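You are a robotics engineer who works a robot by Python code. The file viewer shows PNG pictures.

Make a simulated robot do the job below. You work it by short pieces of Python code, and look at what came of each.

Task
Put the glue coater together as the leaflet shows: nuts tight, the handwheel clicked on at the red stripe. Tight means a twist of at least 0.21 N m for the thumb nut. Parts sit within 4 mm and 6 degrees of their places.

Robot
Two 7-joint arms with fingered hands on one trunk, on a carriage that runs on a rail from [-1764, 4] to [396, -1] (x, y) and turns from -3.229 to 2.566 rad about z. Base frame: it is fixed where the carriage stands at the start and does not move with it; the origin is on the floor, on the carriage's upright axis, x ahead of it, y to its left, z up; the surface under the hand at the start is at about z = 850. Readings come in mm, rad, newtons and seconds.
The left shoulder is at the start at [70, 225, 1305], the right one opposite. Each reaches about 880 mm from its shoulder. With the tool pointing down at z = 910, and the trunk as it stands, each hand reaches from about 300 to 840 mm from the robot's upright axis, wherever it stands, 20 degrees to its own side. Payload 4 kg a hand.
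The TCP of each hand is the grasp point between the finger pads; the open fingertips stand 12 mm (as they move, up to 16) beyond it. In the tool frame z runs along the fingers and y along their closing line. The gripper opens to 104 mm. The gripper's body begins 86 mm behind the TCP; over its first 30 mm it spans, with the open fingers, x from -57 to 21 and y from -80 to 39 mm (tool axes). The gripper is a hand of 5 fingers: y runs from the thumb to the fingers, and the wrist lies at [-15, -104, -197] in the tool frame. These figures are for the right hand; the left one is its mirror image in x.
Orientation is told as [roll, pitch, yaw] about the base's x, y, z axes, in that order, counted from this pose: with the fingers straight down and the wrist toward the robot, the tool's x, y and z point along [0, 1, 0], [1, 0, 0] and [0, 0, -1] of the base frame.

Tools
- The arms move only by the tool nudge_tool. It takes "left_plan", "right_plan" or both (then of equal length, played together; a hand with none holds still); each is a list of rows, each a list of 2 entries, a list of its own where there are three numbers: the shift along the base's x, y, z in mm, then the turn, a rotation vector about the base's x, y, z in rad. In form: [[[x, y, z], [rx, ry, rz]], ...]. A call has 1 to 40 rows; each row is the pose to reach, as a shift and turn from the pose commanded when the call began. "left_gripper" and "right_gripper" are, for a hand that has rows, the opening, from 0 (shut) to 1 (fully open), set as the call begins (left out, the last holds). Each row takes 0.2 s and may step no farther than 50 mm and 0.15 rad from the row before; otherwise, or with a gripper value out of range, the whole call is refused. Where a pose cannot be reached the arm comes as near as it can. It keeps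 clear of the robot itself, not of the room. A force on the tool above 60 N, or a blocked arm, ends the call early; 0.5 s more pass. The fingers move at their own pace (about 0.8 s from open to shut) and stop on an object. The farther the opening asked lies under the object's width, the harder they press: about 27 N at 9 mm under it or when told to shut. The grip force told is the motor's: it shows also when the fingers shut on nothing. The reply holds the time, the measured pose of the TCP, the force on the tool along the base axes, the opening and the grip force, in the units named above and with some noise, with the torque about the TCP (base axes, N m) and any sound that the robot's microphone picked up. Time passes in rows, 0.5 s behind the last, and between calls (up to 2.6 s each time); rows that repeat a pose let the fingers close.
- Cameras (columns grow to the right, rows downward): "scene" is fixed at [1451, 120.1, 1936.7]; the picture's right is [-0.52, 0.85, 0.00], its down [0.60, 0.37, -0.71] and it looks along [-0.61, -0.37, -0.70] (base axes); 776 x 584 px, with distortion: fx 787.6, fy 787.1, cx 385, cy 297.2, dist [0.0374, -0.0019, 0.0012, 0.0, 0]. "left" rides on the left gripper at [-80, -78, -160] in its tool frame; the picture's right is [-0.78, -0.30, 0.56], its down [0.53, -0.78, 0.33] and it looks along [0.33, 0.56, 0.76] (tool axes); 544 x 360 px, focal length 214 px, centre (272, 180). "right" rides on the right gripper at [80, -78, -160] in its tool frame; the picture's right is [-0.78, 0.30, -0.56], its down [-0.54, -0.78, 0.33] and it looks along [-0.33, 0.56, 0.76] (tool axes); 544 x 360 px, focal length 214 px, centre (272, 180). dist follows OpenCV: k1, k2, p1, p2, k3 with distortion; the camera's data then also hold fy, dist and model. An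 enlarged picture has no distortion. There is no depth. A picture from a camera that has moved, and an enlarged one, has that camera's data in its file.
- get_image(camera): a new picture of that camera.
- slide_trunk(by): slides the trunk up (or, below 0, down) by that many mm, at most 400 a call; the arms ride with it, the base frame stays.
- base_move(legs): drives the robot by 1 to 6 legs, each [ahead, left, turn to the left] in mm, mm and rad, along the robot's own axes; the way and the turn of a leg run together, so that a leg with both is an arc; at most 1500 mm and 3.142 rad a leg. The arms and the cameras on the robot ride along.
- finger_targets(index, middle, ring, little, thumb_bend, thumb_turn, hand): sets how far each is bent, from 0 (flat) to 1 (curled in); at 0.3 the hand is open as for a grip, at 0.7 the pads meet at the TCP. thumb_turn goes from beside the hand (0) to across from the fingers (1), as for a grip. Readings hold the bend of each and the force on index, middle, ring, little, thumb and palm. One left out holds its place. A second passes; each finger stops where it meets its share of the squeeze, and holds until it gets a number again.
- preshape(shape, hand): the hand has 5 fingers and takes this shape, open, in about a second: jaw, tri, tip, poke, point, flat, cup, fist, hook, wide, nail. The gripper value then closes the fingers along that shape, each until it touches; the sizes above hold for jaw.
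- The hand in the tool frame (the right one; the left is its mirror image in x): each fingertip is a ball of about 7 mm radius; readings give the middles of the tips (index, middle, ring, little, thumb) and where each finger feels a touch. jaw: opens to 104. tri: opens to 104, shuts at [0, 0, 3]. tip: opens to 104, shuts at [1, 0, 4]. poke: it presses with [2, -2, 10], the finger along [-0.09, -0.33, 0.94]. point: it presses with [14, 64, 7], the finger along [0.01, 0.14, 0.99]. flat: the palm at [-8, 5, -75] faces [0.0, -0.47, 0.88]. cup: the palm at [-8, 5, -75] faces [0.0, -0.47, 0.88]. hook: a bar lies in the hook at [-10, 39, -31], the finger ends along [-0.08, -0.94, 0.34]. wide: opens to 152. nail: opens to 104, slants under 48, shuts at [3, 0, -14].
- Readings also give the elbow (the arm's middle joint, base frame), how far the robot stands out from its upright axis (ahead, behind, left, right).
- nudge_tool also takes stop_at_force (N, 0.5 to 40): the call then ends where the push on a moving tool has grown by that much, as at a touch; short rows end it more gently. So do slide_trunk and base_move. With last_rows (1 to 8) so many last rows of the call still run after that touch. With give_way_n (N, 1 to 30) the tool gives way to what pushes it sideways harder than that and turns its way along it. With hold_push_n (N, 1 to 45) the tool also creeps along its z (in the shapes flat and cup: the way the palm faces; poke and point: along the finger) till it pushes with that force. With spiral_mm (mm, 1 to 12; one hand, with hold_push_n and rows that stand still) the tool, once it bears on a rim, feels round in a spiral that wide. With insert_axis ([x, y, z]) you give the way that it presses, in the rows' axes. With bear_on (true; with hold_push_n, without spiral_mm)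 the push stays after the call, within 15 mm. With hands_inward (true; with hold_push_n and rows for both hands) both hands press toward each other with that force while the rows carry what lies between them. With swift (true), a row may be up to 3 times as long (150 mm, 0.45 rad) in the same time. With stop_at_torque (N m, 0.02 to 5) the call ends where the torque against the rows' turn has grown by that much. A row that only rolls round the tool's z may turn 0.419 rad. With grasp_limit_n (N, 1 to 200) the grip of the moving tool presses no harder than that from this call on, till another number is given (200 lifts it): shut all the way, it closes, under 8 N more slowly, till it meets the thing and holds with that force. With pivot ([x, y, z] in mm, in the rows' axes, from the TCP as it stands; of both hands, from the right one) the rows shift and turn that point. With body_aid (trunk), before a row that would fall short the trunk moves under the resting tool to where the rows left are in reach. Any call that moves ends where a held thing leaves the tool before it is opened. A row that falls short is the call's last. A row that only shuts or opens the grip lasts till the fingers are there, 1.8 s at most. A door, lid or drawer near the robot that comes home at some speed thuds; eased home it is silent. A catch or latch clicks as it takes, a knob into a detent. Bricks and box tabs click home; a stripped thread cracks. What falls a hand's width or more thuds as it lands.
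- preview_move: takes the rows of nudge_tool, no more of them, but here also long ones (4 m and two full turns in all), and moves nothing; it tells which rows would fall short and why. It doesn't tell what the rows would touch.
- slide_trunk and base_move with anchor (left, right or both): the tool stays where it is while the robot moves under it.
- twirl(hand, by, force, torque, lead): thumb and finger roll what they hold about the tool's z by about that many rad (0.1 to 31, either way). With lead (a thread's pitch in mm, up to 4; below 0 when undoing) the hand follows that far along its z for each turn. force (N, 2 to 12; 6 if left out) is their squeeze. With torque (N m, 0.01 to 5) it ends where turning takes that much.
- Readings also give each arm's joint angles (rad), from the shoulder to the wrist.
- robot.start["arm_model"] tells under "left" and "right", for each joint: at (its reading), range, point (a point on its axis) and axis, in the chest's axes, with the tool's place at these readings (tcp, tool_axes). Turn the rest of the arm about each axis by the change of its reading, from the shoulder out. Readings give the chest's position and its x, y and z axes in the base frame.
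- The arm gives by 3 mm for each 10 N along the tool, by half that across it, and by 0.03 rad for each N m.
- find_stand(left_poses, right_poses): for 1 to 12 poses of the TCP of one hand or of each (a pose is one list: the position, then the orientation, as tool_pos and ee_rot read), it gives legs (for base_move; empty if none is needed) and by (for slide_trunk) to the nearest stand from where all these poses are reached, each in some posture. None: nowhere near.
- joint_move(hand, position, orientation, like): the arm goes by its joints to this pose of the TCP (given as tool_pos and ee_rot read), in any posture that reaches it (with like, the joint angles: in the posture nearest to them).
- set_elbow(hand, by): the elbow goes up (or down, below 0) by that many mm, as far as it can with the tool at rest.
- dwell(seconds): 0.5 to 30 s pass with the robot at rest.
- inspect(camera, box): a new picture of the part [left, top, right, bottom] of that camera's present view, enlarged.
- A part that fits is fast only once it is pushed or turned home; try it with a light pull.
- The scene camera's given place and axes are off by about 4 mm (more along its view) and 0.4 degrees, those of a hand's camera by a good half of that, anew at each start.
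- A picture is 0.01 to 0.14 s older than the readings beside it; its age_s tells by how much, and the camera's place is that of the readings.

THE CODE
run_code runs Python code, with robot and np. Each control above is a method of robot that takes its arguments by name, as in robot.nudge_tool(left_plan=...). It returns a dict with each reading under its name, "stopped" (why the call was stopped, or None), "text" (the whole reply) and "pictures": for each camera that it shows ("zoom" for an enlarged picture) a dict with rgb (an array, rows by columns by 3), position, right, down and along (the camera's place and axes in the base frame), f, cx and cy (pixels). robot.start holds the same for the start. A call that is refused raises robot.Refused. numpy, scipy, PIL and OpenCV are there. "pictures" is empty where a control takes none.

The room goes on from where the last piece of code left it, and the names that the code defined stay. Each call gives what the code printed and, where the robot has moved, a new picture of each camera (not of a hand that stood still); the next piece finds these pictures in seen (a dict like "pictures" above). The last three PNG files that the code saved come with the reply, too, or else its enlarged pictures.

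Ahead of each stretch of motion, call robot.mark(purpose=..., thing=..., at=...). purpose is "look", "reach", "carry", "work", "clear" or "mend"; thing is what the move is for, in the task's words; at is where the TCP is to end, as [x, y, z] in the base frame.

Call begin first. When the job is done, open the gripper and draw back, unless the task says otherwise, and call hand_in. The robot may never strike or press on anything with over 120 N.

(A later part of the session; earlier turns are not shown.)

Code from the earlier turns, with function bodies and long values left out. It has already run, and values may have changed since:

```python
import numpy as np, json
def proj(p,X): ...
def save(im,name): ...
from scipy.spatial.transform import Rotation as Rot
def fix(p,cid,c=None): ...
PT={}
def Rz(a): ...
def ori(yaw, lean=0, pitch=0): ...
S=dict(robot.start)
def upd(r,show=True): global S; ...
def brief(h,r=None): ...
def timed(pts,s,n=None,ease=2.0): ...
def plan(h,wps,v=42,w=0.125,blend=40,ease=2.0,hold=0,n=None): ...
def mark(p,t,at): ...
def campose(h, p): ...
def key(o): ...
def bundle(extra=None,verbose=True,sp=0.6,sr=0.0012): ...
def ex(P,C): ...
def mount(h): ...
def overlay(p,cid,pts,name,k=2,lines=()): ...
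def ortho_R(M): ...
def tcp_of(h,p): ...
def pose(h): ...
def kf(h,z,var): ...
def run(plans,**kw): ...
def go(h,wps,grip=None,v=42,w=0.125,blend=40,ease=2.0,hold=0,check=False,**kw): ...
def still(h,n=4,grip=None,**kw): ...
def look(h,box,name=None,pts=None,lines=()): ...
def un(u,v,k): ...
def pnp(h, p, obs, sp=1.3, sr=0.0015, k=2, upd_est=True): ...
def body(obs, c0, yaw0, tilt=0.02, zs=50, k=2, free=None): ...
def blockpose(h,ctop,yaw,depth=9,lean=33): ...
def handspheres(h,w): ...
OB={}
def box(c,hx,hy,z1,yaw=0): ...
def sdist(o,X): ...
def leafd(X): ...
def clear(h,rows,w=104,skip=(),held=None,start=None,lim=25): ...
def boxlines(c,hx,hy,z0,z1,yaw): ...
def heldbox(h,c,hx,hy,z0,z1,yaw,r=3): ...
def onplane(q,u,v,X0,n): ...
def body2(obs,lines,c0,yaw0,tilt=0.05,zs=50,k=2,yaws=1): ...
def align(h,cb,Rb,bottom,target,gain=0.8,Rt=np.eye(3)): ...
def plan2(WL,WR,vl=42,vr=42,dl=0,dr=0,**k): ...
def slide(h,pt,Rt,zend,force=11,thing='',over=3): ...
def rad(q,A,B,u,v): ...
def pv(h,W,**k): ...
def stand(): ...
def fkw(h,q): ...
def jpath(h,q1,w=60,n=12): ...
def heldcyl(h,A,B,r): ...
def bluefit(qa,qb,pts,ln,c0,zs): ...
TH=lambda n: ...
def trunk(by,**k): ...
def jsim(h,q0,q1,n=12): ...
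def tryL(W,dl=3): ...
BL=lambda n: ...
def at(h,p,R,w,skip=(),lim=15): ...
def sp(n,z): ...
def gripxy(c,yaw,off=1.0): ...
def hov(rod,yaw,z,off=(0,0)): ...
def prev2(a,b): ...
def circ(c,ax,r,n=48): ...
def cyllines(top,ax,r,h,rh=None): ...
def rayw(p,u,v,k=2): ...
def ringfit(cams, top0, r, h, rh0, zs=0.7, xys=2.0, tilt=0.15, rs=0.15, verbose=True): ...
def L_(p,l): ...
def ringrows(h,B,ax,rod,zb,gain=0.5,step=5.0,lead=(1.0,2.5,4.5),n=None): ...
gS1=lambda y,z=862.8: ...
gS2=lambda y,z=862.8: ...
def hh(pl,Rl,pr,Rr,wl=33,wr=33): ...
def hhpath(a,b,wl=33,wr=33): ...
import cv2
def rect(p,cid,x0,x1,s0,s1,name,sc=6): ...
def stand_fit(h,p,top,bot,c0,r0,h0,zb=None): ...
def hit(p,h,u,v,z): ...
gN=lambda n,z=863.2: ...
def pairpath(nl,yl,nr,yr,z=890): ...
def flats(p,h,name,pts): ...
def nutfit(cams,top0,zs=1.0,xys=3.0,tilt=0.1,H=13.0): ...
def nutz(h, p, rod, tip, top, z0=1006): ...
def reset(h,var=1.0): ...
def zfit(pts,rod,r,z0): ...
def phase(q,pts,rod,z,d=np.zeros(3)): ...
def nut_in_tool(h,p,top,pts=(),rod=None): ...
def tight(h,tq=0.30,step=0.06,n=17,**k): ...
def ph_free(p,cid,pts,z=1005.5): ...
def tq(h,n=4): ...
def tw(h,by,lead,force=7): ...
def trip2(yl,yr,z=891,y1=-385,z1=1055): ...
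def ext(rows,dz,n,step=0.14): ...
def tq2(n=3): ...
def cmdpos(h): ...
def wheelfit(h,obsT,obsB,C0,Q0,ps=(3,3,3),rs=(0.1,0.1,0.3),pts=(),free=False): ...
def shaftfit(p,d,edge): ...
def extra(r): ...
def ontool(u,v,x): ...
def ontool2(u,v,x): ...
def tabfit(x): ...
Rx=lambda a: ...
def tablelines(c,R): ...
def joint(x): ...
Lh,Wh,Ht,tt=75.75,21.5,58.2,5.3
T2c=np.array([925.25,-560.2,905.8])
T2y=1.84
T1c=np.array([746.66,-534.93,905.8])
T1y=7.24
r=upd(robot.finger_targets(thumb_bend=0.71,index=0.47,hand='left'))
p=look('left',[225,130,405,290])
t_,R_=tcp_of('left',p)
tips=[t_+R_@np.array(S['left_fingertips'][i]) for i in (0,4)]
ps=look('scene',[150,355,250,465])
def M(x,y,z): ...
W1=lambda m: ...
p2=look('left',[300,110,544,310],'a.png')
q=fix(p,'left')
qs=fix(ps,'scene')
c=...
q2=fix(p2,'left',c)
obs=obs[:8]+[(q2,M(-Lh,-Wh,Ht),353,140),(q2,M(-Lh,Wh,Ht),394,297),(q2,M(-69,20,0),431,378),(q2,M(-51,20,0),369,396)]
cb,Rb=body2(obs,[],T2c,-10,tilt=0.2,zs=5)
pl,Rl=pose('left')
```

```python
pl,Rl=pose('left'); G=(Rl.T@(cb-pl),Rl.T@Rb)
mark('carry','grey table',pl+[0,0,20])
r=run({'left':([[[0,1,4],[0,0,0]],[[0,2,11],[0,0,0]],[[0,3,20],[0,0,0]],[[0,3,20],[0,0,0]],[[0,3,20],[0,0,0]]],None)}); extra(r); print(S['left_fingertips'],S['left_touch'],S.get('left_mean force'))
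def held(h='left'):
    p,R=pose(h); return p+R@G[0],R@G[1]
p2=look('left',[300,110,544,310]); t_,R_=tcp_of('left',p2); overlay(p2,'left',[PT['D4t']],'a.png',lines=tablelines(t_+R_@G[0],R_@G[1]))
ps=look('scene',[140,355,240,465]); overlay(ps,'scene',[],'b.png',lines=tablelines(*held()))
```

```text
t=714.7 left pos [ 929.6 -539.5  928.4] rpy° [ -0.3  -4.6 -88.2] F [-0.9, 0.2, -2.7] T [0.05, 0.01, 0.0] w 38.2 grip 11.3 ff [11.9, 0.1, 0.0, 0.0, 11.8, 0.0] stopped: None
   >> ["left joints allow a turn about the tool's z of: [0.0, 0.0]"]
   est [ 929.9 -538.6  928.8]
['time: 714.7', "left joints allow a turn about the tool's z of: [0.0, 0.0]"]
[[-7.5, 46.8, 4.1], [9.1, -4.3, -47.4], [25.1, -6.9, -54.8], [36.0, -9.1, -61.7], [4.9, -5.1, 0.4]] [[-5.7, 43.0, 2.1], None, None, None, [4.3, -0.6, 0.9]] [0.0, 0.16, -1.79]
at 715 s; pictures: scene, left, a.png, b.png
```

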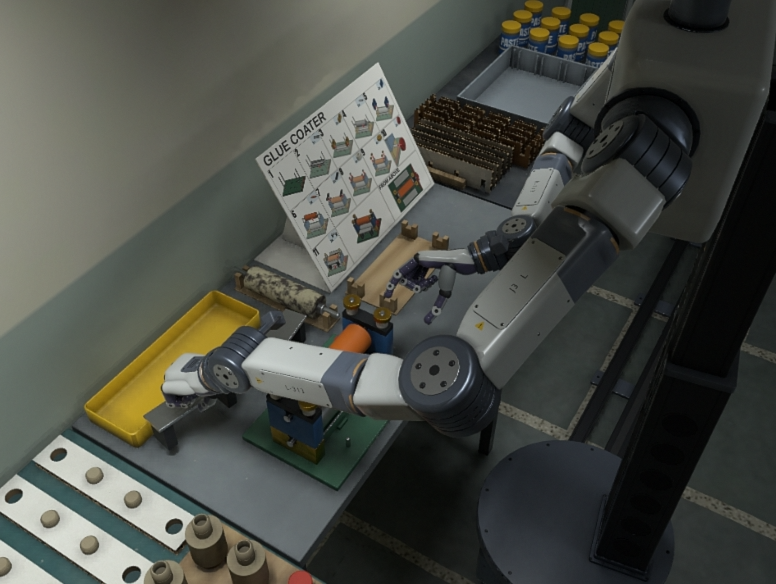

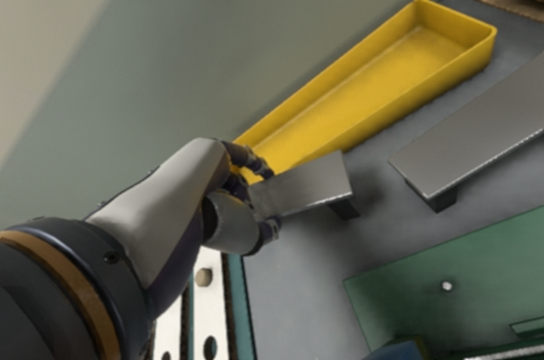

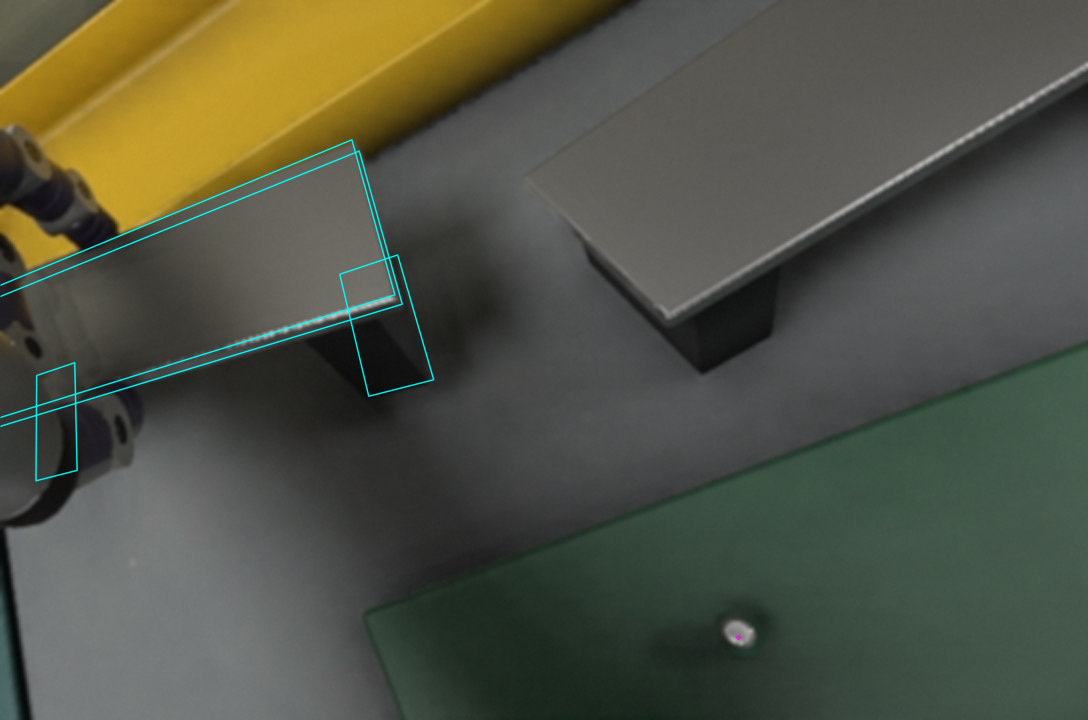

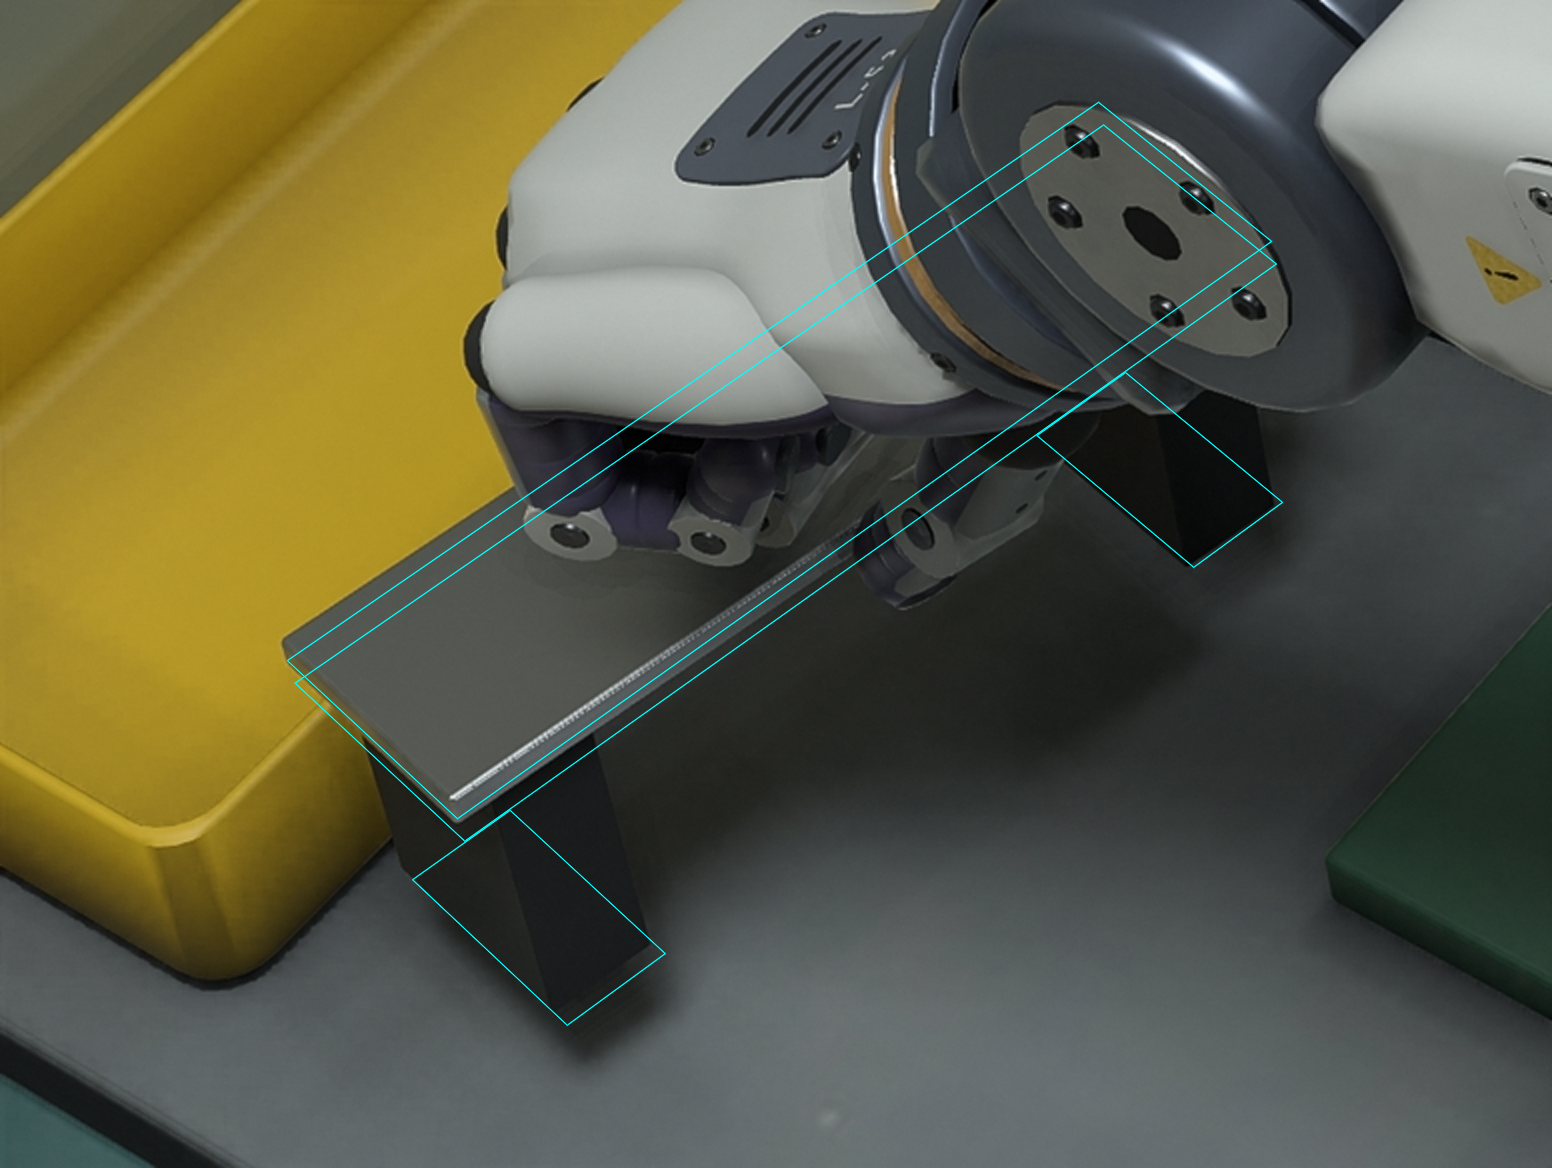

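```python
def handsph2(h):
    ti=np.array(S[h+'_fingertips'][0]); tt_=np.array(S[h+'_fingertips'][4]); sx=-1 if h=='left' else 1
    X=[np.r_[ti,7],np.r_[ti+[sx*1,3,-15.5],7.5],np.r_[ti+[sx*1.5,2.5,-29],8],np.r_[ti+[sx*2,2,-42],8],np.r_[sx*10,(ti[1]+39)/2,-60,9],np.r_[sx*12,37,-81,10],np.r_[tt_,8]]
    X+=[np.r_[tt_+(np.array([0,-48,-60.])-tt_)*f,r] for f,r in ((.3,9),(.6,10),(.8,11))]
    X+=[(sx*x,22,-35,9) for x in (-9,-26,-42)]+[(sx*x,30,-78,11) for x in (-9,-28,-46)]+[(0,-42,-85,19),(sx*-15,-15,-110,34),(sx*-15,-45,-128,36),(sx*-15,-71,-153,40),(sx*-15,-104,-197,50),(sx*80,-78,-163,22)]
    return np.array(X,float)
def tabsph(G):
    X=[]
    for a in np.linspace(-73,73,25):
        for b in (-18.8,0,18.8): X.append(np.r_[G[0]+G[1]@np.array([a,b,0]),2.7])
    for a in (-66,-54,54,66):
        for b in np.linspace(-17,17,6):
            for z in (-20,-36,-52.5): X.append(np.r_[G[0]+G[1]@np.array([a,b,z]),3])
    return np.array(X)
def clr(h,rows,G=None,skip=(),lim=20,HS=None):
    p0,Ra=pose(h); H_=handsph2(h) if HS is None else HS; Sx=H_ if G is None else np.vstack([H_,tabsph(G)])
    K=np.array([[0]*6]+[r[0]+r[1] for r in rows],float); t=np.linspace(0,len(K)-1,(len(K)-1)*5+1)
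    K=np.stack([np.interp(t,np.arange(len(K)),K[:,j]) for j in range(6)],1); out={}
    for ti,k in zip(t,K):
        X=p0+k[:3]+Sx[:,:3]@(Rot.from_rotvec(k[3:]).as_matrix()@Ra).T
        D={n:sdist(OB[n],X) for n in OB if n not in skip+('orange','steel')}
        for n,zc,rr in (('orange',960.5,26),('steel',896.5,25)):
            D[n]=np.hypot(np.maximum(np.hypot(X[:,1]+387.5,X[:,2]-zc)-rr,0),np.maximum(abs(X[:,0]-780)-80,0))
        for n,d in D.items():
            d=d-Sx[:,3]; j=d.argmin()
            if n not in out or d[j]<out[n][0]: out[n]=(round(float(d[j]),1),'row%.1f'%ti,'held' if j>=len(H_) else tuple(int(a) for a in Sx[j,:3]))
    print('clearance',{n:v for n,v in out.items() if v[0]<lim})
def tool_for(c,Rb=np.eye(3)):
    R=Rb@G[1].T; return np.array(c,float)-R@G[0],R
Cn=np.array([779.7,-321.5,862.5+Ht-tt/2]); print(Cn)
pl,Rl=pose('left')
ph,Rh=tool_for(Cn+[0,3,28])
W=[(pl+[-8,8,70],Rl,30),(tool_for([880,-505,1075],Rz(np.radians(-6)))+(45,)),(tool_for([790,-360,1082])+(40,)),(tool_for([779.7,-300,1040])+(30,)),(tool_for([779.7,-303,965])+(15,)),(ph,Rh)]
rows=pv('left',W,v=32); clr('left',rows,G,skip=('T2',))
print(robot.preview_move(left_plan=rows)['text'])
```

```text
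[ 779.7  -321.5   918.05]
18 every row is in reach
clearance {'R3': (17.6, 'row11.2', 'held'), 'R4': (12.1, 'row9.0', 'held'), 'D1': (7.7, 'row18.0', 'held'), 'D3': (7.7, 'row18.0', 'held'), 'table': (18.9, 'row0.0', 'held'), 'ytray': (12.4, 'row0.0', 'held'), 'Gfar': (18.1, 'row18.0', 'held'), 'Gnear': (17.9, 'row18.0', 'held'), 'NR4': (16.6, 'row8.6', 'held'), 'NR1': (19.8, 'row18.0', 'held'), 'NR3': (14.8, 'row12.4', 'held'), 'orange': (8.3, 'row18.0', (-8, 49, -11))}
every row is in reach
left fingertips at the last pose, as now bent (base frame): [[780.0, -345.0, 948.0], [783.0, -286.0, 993.0], [798.0, -279.0, 1001.0], [808.0, -273.0, 1007.0], [779.0, -291.0, 946.0]]
at 715 s; pictures: scene
```

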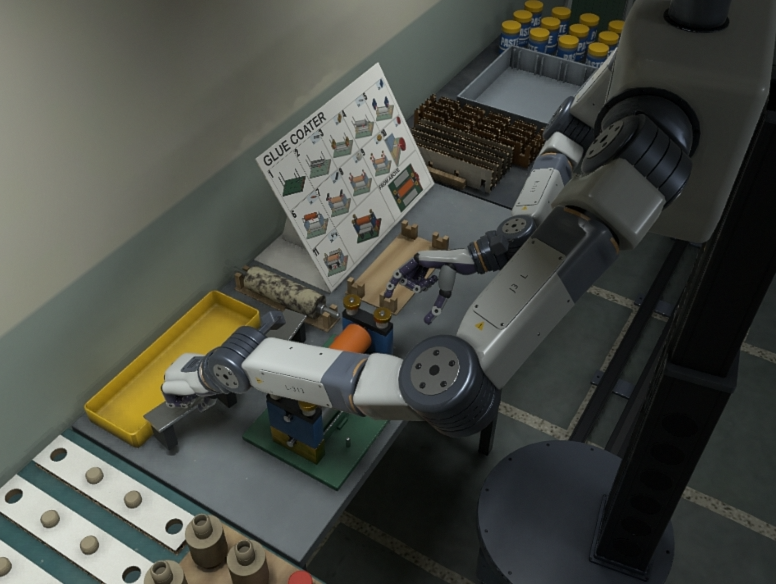

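```python
W[1]=(tool_for([882,-505,1082],Rz(np.radians(-6)))+(45,)); W[2]=(tool_for([788,-360,1086])+(40,))
rows=plan('left',W,v=30,ease=3); print(len(rows))
mark('carry','grey table',ph)
r=run({'left':(rows,None)}); extra(r); print(S['left_fingertips'],S['left_touch'])
p2=look('left',[240,130,460,330]); t_,R_=tcp_of('left',p2); overlay(p2,'left',[PT['D1t'],PT['D3t']],'a.png',lines=tablelines(t_+R_@G[0],R_@G[1]))
ps=look('scene',[315,350,425,460]); overlay(ps,'scene',[PT['D1t'],PT['D3t']],'b.png',lines=tablelines(*held()))
pR=look('right',[50,130,230,300]); overlay(pR,'right',[PT['D1t'],PT['D3t']],'c.png',lines=tablelines(*held()))
```

```text
20
t=719.7 left pos [ 775.3 -296.5  948.4] rpy° [ -1.2  -5.7 -76.5] F [0.6, -1.0, -2.1] T [0.06, 0.01, -0.02] w 38.1 grip 12.5 ff [12.0, 0.0, 0.1, 0.0, 11.9, 0.0] stopped: None
   >> ["left joints allow a turn about the tool's z of: [0.698, -1.92]"]
   est [ 775.  -296.7  947.9]
['time: 719.7', "left joints allow a turn about the tool's z of: [0.698, -1.92]"]
[[-7.5, 46.8, 4.1], [9.1, -4.3, -47.4], [25.1, -6.9, -54.8], [36.0, -9.1, -61.7], [4.9, -5.1, 0.4]] [[-5.9, 42.3, 2.0], None, None, None, [3.8, 0.1, 1.0]]
at 720 s; pictures: scene, left, a.png, b.png, c.png
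```

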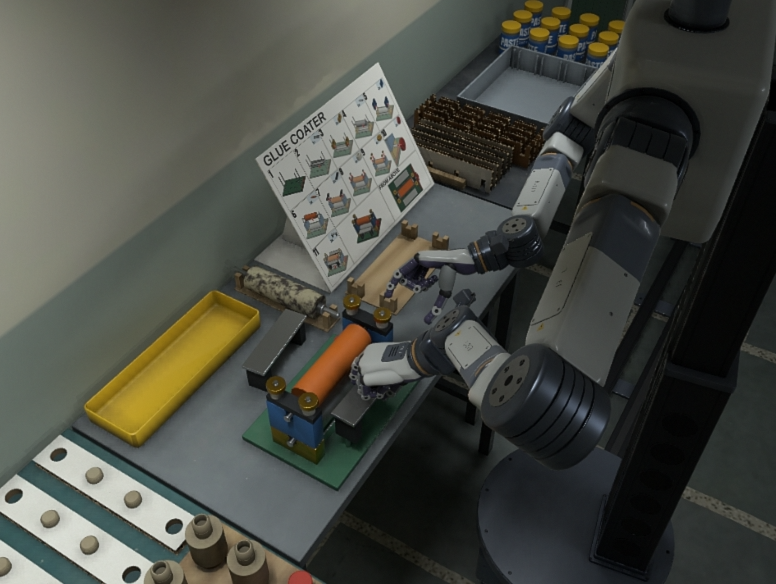

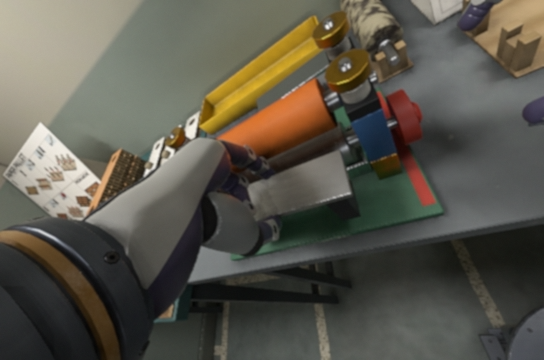

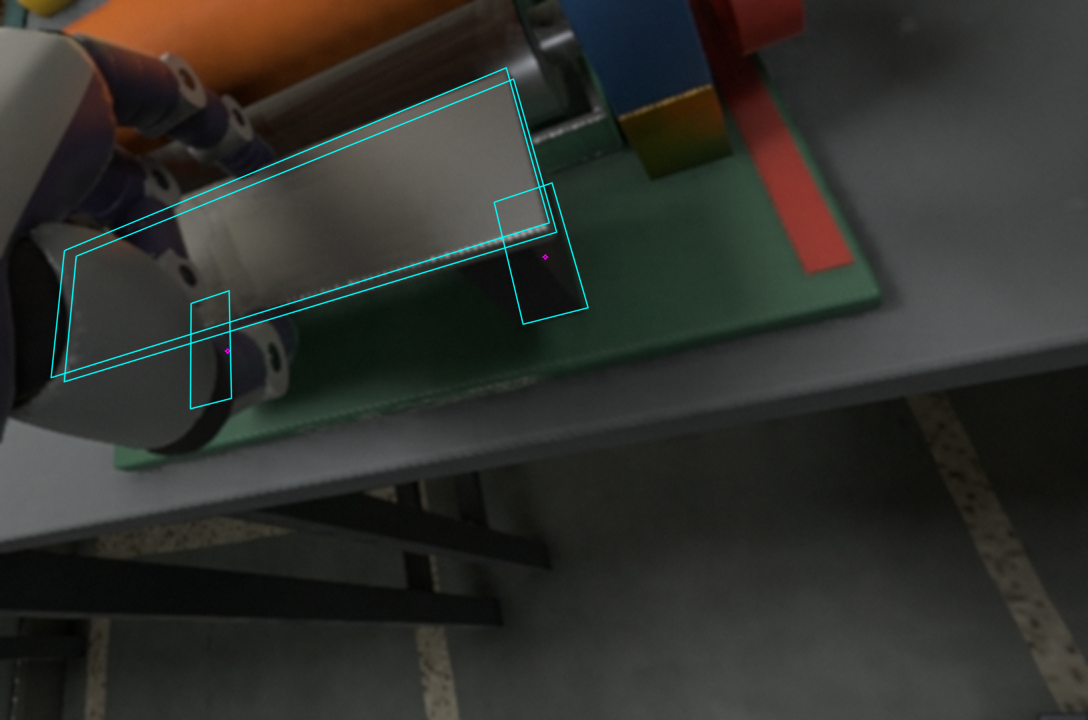

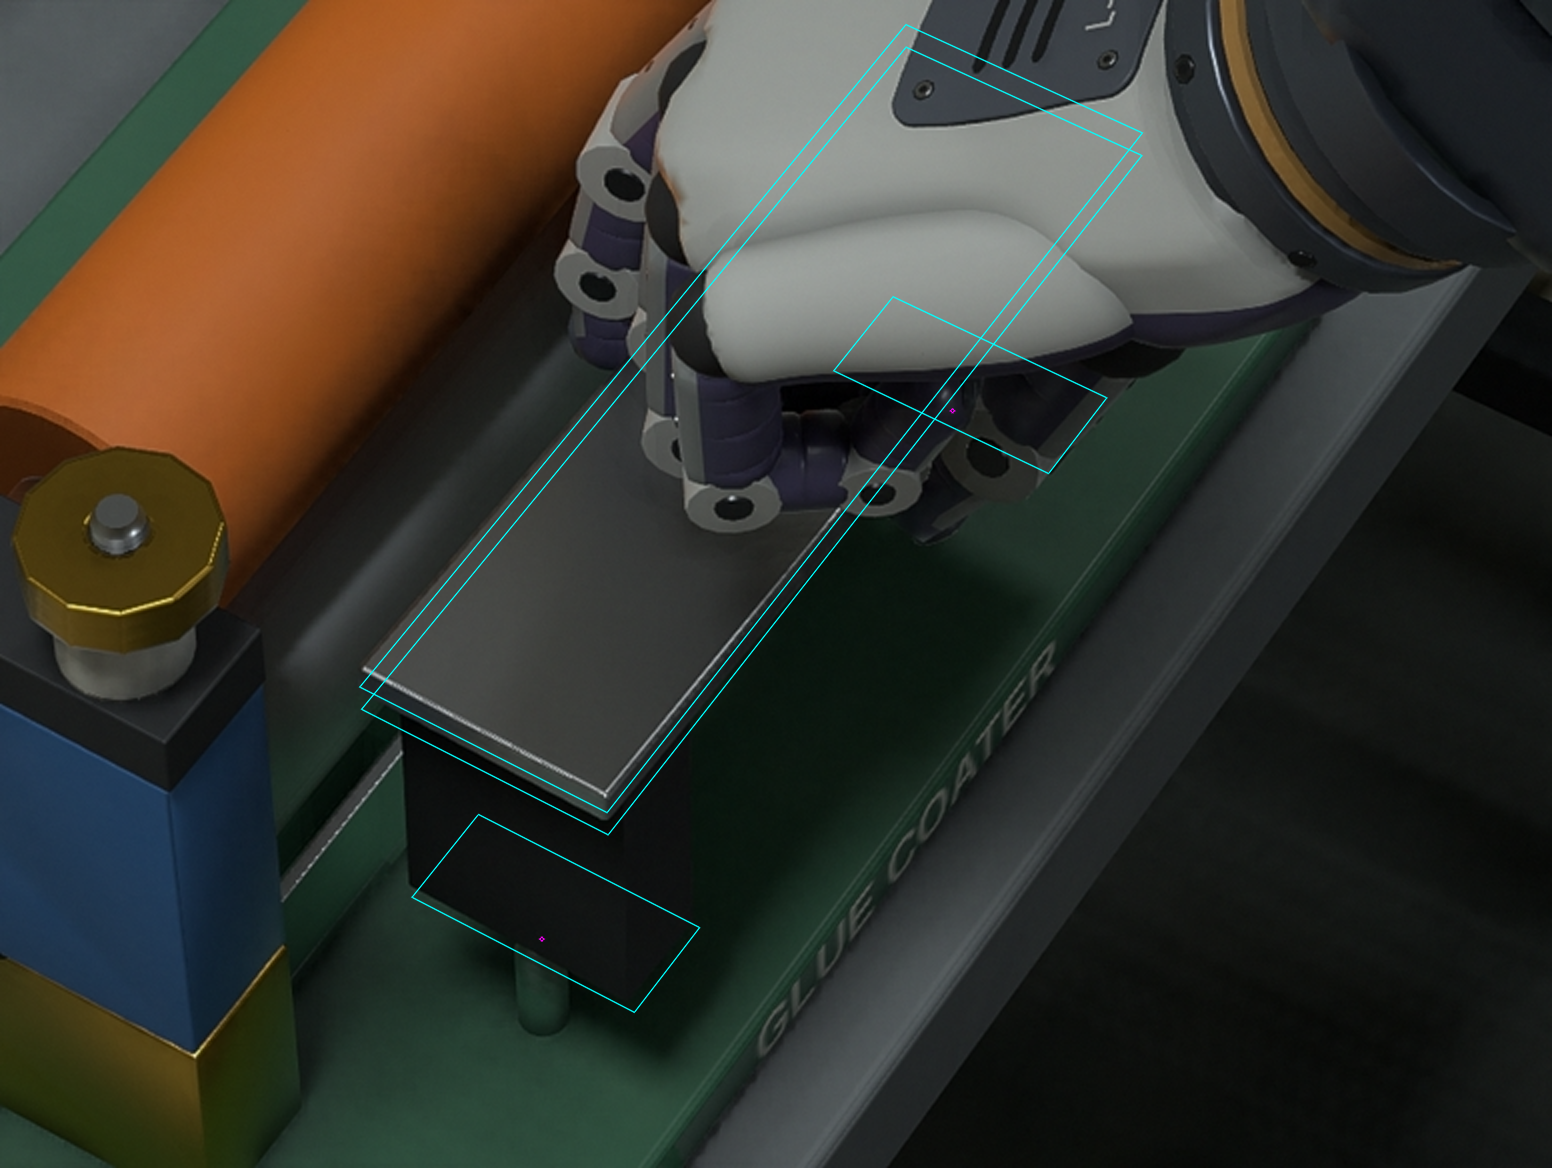

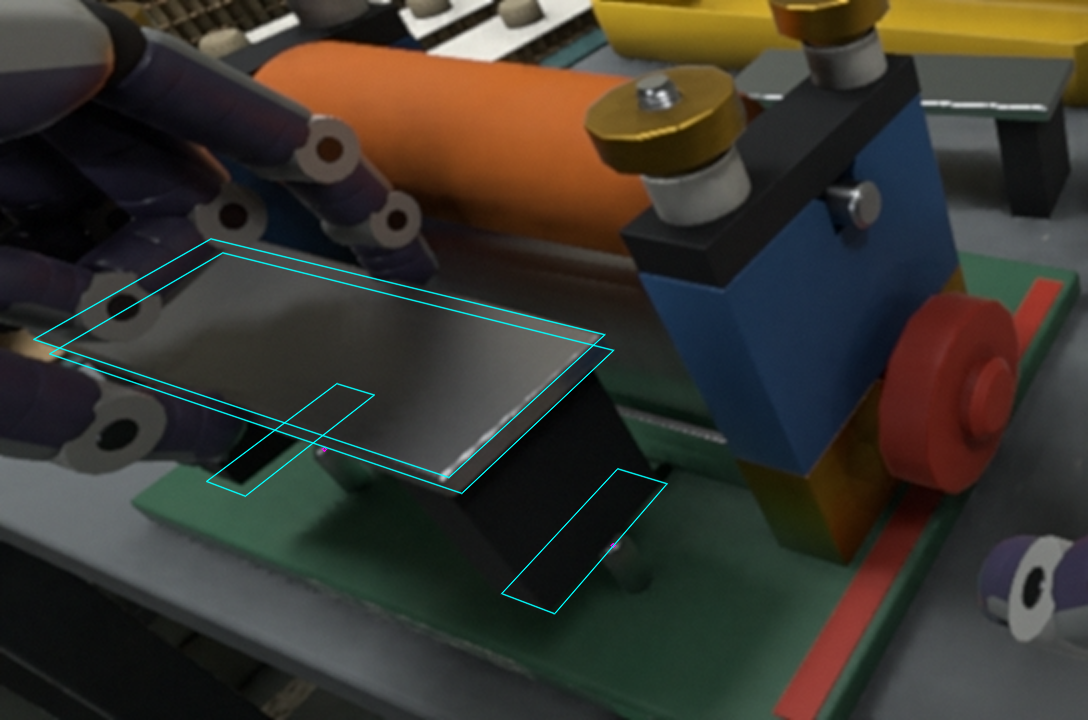

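```python
def bright(p,name,g=0.55):
    im=(255*(p['rgb']/255.)**g).astype(np.uint8); save(cv2.resize(im,None,fx=2,fy=2,interpolation=cv2.INTER_CUBIC),name)
p2=look('left',[225,15,465,255])
bright(p2,'a.png'); bright(ps,'b.png'); bright(pR,'c.png')
print([k for k in PT])
```

```text
['B1a', 'B1b', 'B2a', 'B2b', 'D1t', 'D2t', 'D3t', 'D4t', 'GA1', 'GA2', 'GB1', 'GB2', 'K2a', 'K2b', 'N0', 'N1', 'R1b', 'R1t', 'R2b', 'R2t', 'R3b', 'R3t', 'R4b', 'S0', 'S1', 'K1b', 'N2', 'N3', 'R4t', 'S2', 'S3', 'Wb', 'Tc1', 'Tc2', 'OR+', 'OR-', 'ST+', 'ST-', 'K1a']
at 720 s; pictures: a.png, b.png, c.png
```

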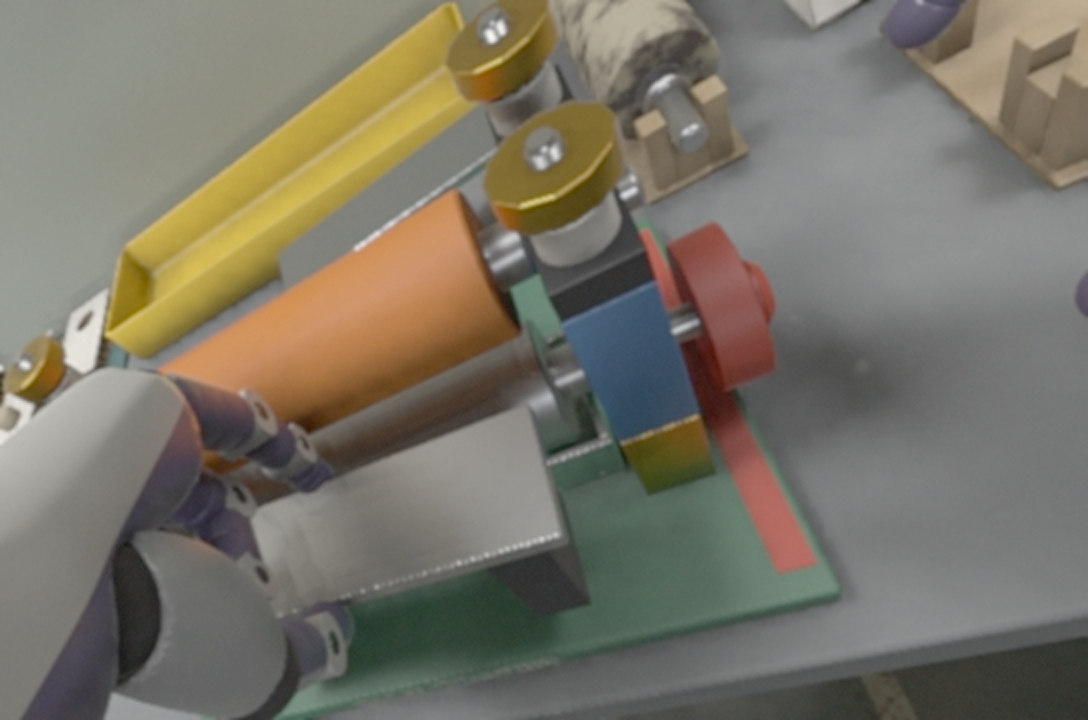

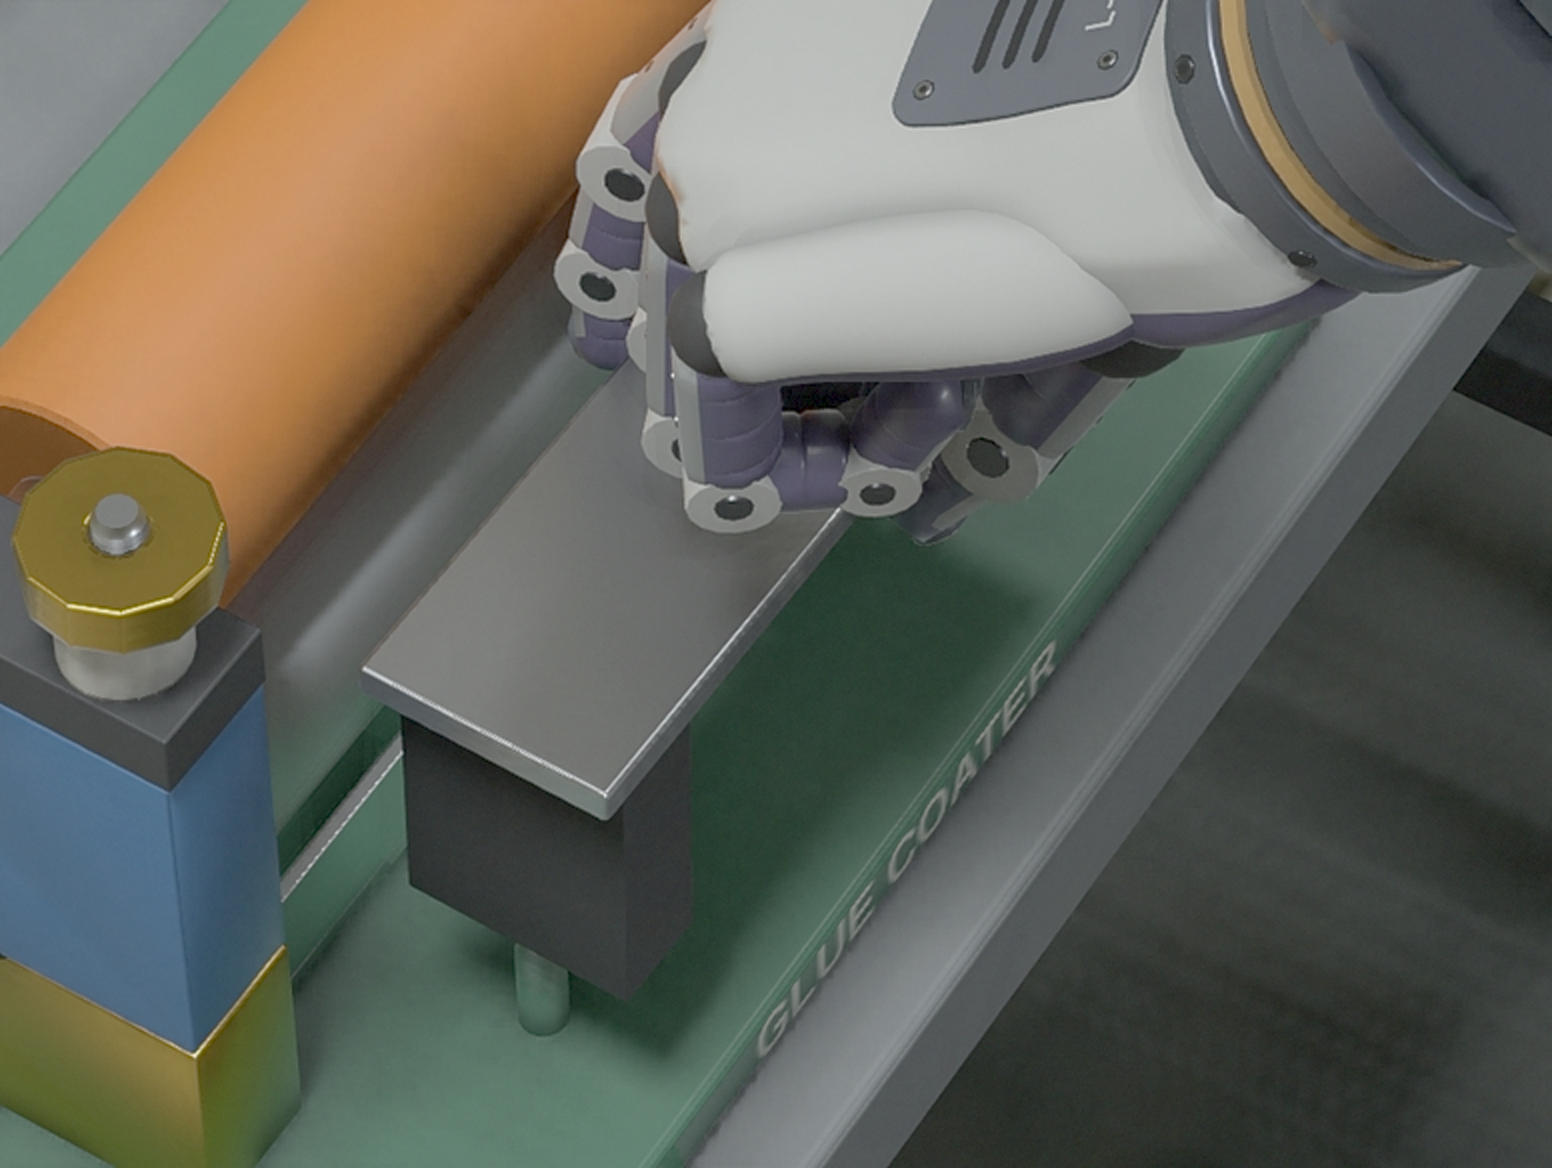

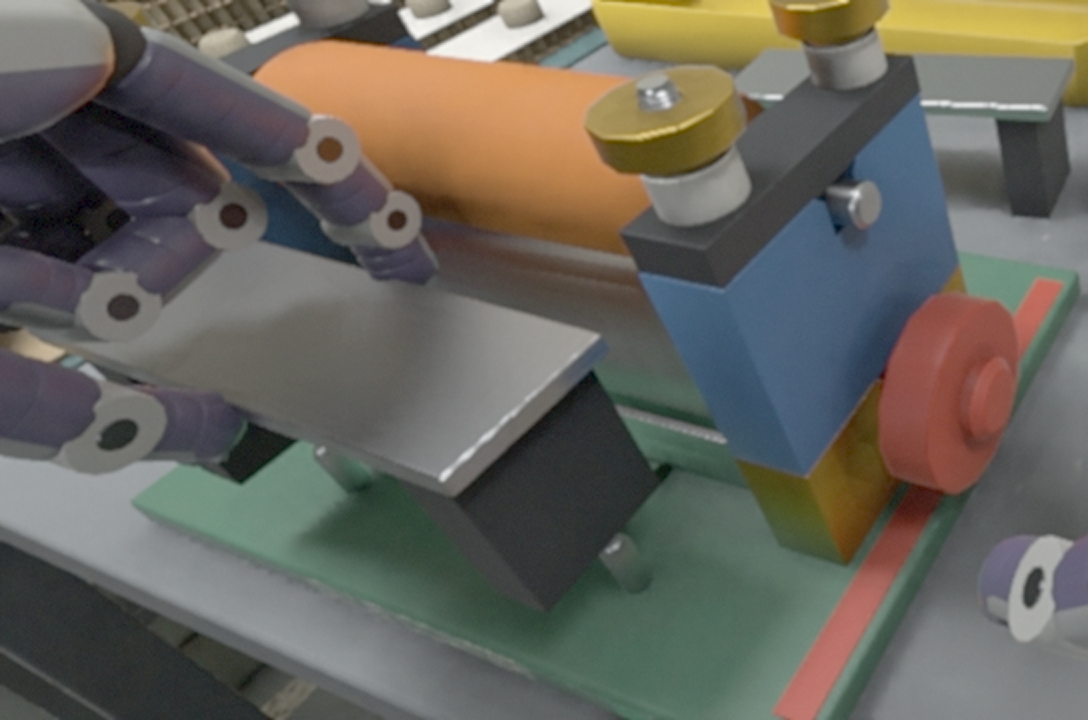

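```python
qs=fix(ps,'scene')
print('scene chk',(proj(qs,PT['R3t'])+.5)*2-.5,(proj(qs,np.r_[PT['D3t'][:2],862.5])+.5)*2-.5)
cR=pnp('right',pR,[(pR,'R1t',655,81),(pR,'D3t',322,450),(pR,'D1t',613,543)])
cL=pnp('left',p2,[(p2,'R1t',541,141),(p2,'R2t',491,20),(p2,'R4t',22,361)])
qR=fix(pR,'right',cR); qL=fix(p2,'left',cL)
oS=[(qs,M(Lh,-Wh,Ht),361,668),(qs,M(Lh,Wh,Ht),606,796),(qs,M(Lh,Wh,Ht-tt),607,821),(qs,M(68.7,-19.9,0),410,884),(qs,M(68.7,19.9,0),628,1000),(qs,M(51.3,19.9,0),694,917)]
oR=[(qR,M(-Lh,-Wh,Ht),601,335),(qR,M(-Lh,Wh,Ht),441,479),(qR,M(-Lh,Wh,Ht-tt),453,496),(qR,M(-68.7,19.9,0),546,612),(qR,M(-68.7,-19.9,0),661,481),(qR,M(51.3,19.9,0),241,484)]
oL=[(qL,M(-Lh,-Wh,Ht),526,404),(qL,M(-Lh,Wh,Ht),562,537),(qL,M(-68.7,19.9,0),590,602),(qL,M(-51.3,19.9,0),538,616)]
for o in (oS+oR,oS+oL,oS+oR+oL):
    cb,Rb=body2(o,[],held()[0],0,tilt=0.2,zs=50)
    print('   holes',np.round(cb+Rb@np.array(M(-60,0,0)),1),np.round(cb+Rb@np.array(M(60,0,0)),1))
print(PT['D1t'],PT['D3t'])
```

```text
scene chk [119.479 512.597] [ 545.406 1010.81 ]
pnp [-0.6  0.9  1.1] [0.4 0.5 1.4] res [0.3 0.6 0.3] tcp [ 585.2 -358.4  947.4]
pnp [-0.5  0.9 -0.5] [ 0.6 -1.2  1.2] res [0.4 0.1 0.4] tcp [ 774.5 -296.7  948.9]
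body [ 779.4 -317.8  948.5] tilt° [-0.46 -0.92] yaw° -0.92 sd [0.1 0.1 0.1] [0.1 0.1 0.1] res [-0.2 -0.1 -0.1  0.2 -0.2 -0.1 -0.3 -0.6 -0.1 -0.2 -0.3  0.2 -0.2 -0.3 -0.2  0.1  0.1 -0.1  0.5  0.2  0.3  0.2 -0.7  0.9 -0.  -0.   0. ]
   holes [ 720.3 -317.2  892. ] [ 840.2 -319.2  893.9]
body [ 780.2 -317.4  949.6] tilt° [-0.59 -1.07] yaw° -0.53 sd [0.1 0.1 0.2] [0.1 0.1 0.1] res [-0.   0.1  0.3  0.3  0.2 -0.1 -0.4 -0.3  0.1 -0.1 -0.3  0.3 -0.  -0.2 -0.1 -0.5  0.2  0.5  0.   0.2 -0.  -0.   0. ]
   holes [ 721.2 -317.4  893. ] [ 841.2 -318.5  895.2]
body [ 779.8 -317.8  948.6] tilt° [-0.67 -1.09] yaw° -0.74 sd [0.1 0.1 0.1] [0.1 0.1 0. ] res [-0.3  0.1 -0.1  0.4 -0.2  0.  -0.7 -0.4 -0.3  0.  -0.6  0.4 -0.4 -0.6 -0.1 -0.   0.1 -0.3  0.5 -0.3  0.1 -0.3 -1.1  0.6  0.8  0.1  0.5 -0.3  0.7  0.6  0.6
  0.2 -0.  -0.   0. ]
   holes [ 720.8 -317.6  891.9] [ 840.8 -319.2  894.2]
[ 719.774 -321.409  881.522] [ 839.564 -321.59   881.281]
at 720 s; pictures: none, as the robot has not moved
```

```python
cb=np.array([779.75,-317.6,948.8]); Rb=Rot.from_rotvec(np.radians([-0.6,-1.05,0])).as_matrix()@Rz(np.radians(-0.72))
pl,Rl=pose('left'); G=(Rl.T@(cb-pl),Rl.T@Rb)
Bt=(PT['D1t']+PT['D3t'])/2
pt,Rt,B=align('left',cb,Rb,M(0,0,0),np.r_[Bt[:2],886.0],gain=0.9,Rt=Rz(np.radians(-0.08))); print(pt,B)
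rv=list(map(float,Rot.from_matrix(Rt@Rl.T).as_rotvec())); d=pt-pl
rows=[[list(map(float,d*[f,f,g])),[a*f for a in rv]] for f,g in ((.5,.3),(.9,.65),(1,1))]
for dz in (2,4,6,8,10,13,17,21,24,25.5): rows.append([list(map(float,d-[0,0,dz])),rv])
clr('left',rows,G,skip=('D1','D3','base','table'),lim=12)
mark('carry','grey table',pt-[0,0,23.5])
r=run({'left':(rows,None)},stop_at_force=4); extra(r); print(S['left_fingertips'],S['left_touch']); print('seat z would be',pt[2]-23.5)
ps=look('scene',[315,350,425,460]); bright(ps,'b.png')
pR=look('right',[50,130,230,300]); bright(pR,'c.png')
```

```text
[ 774.263 -300.595  941.599] [ 780.768 -318.182  893.262]
clearance {'orange': (4.4, 'row3.0', (-8, 49, -11))}
t=723.0 left pos [ 774.3 -301.6  919.1] rpy° [ -1.9  -5.3 -75.8] F [0.4, -0.5, -1.5] T [0.01, 0.04, 0.02] w 38.1 grip 12.2 ff [11.9, 0.1, 0.1, 0.0, 12.2, 0.0] stopped: stopped in row 13 (left hand): the force on the tool changed by as much as was asked; the commanded pose now lies on the row's line, as far along as the tool got
   >> ["left joints allow a turn about the tool's z of: [0.698, -1.92]", "stopped in row 13 (left hand): the force on the tool changed by as much as was asked; the commanded pose now lies on the row's line, as far along as the tool got"]
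   est [ 774.3 -301.6  919.1]
['time: 723.0', "left joints allow a turn about the tool's z of: [0.698, -1.92]", "stopped in row 13 (left hand): the force on the tool changed by as much as was asked; the commanded pose now lies on the row's line, as far along as the tool got"]
[[-7.5, 46.8, 4.1], [9.1, -4.3, -47.4], [25.1, -6.9, -54.8], [36.0, -9.1, -61.7], [5.1, -3.5, 0.7]] [[-6.4, 44.0, 2.2], None, None, None, [4.2, 0.1, 0.8]]
seat z would be 918.0987738330218
at 723 s; pictures: scene, left, b.png, c.png
```

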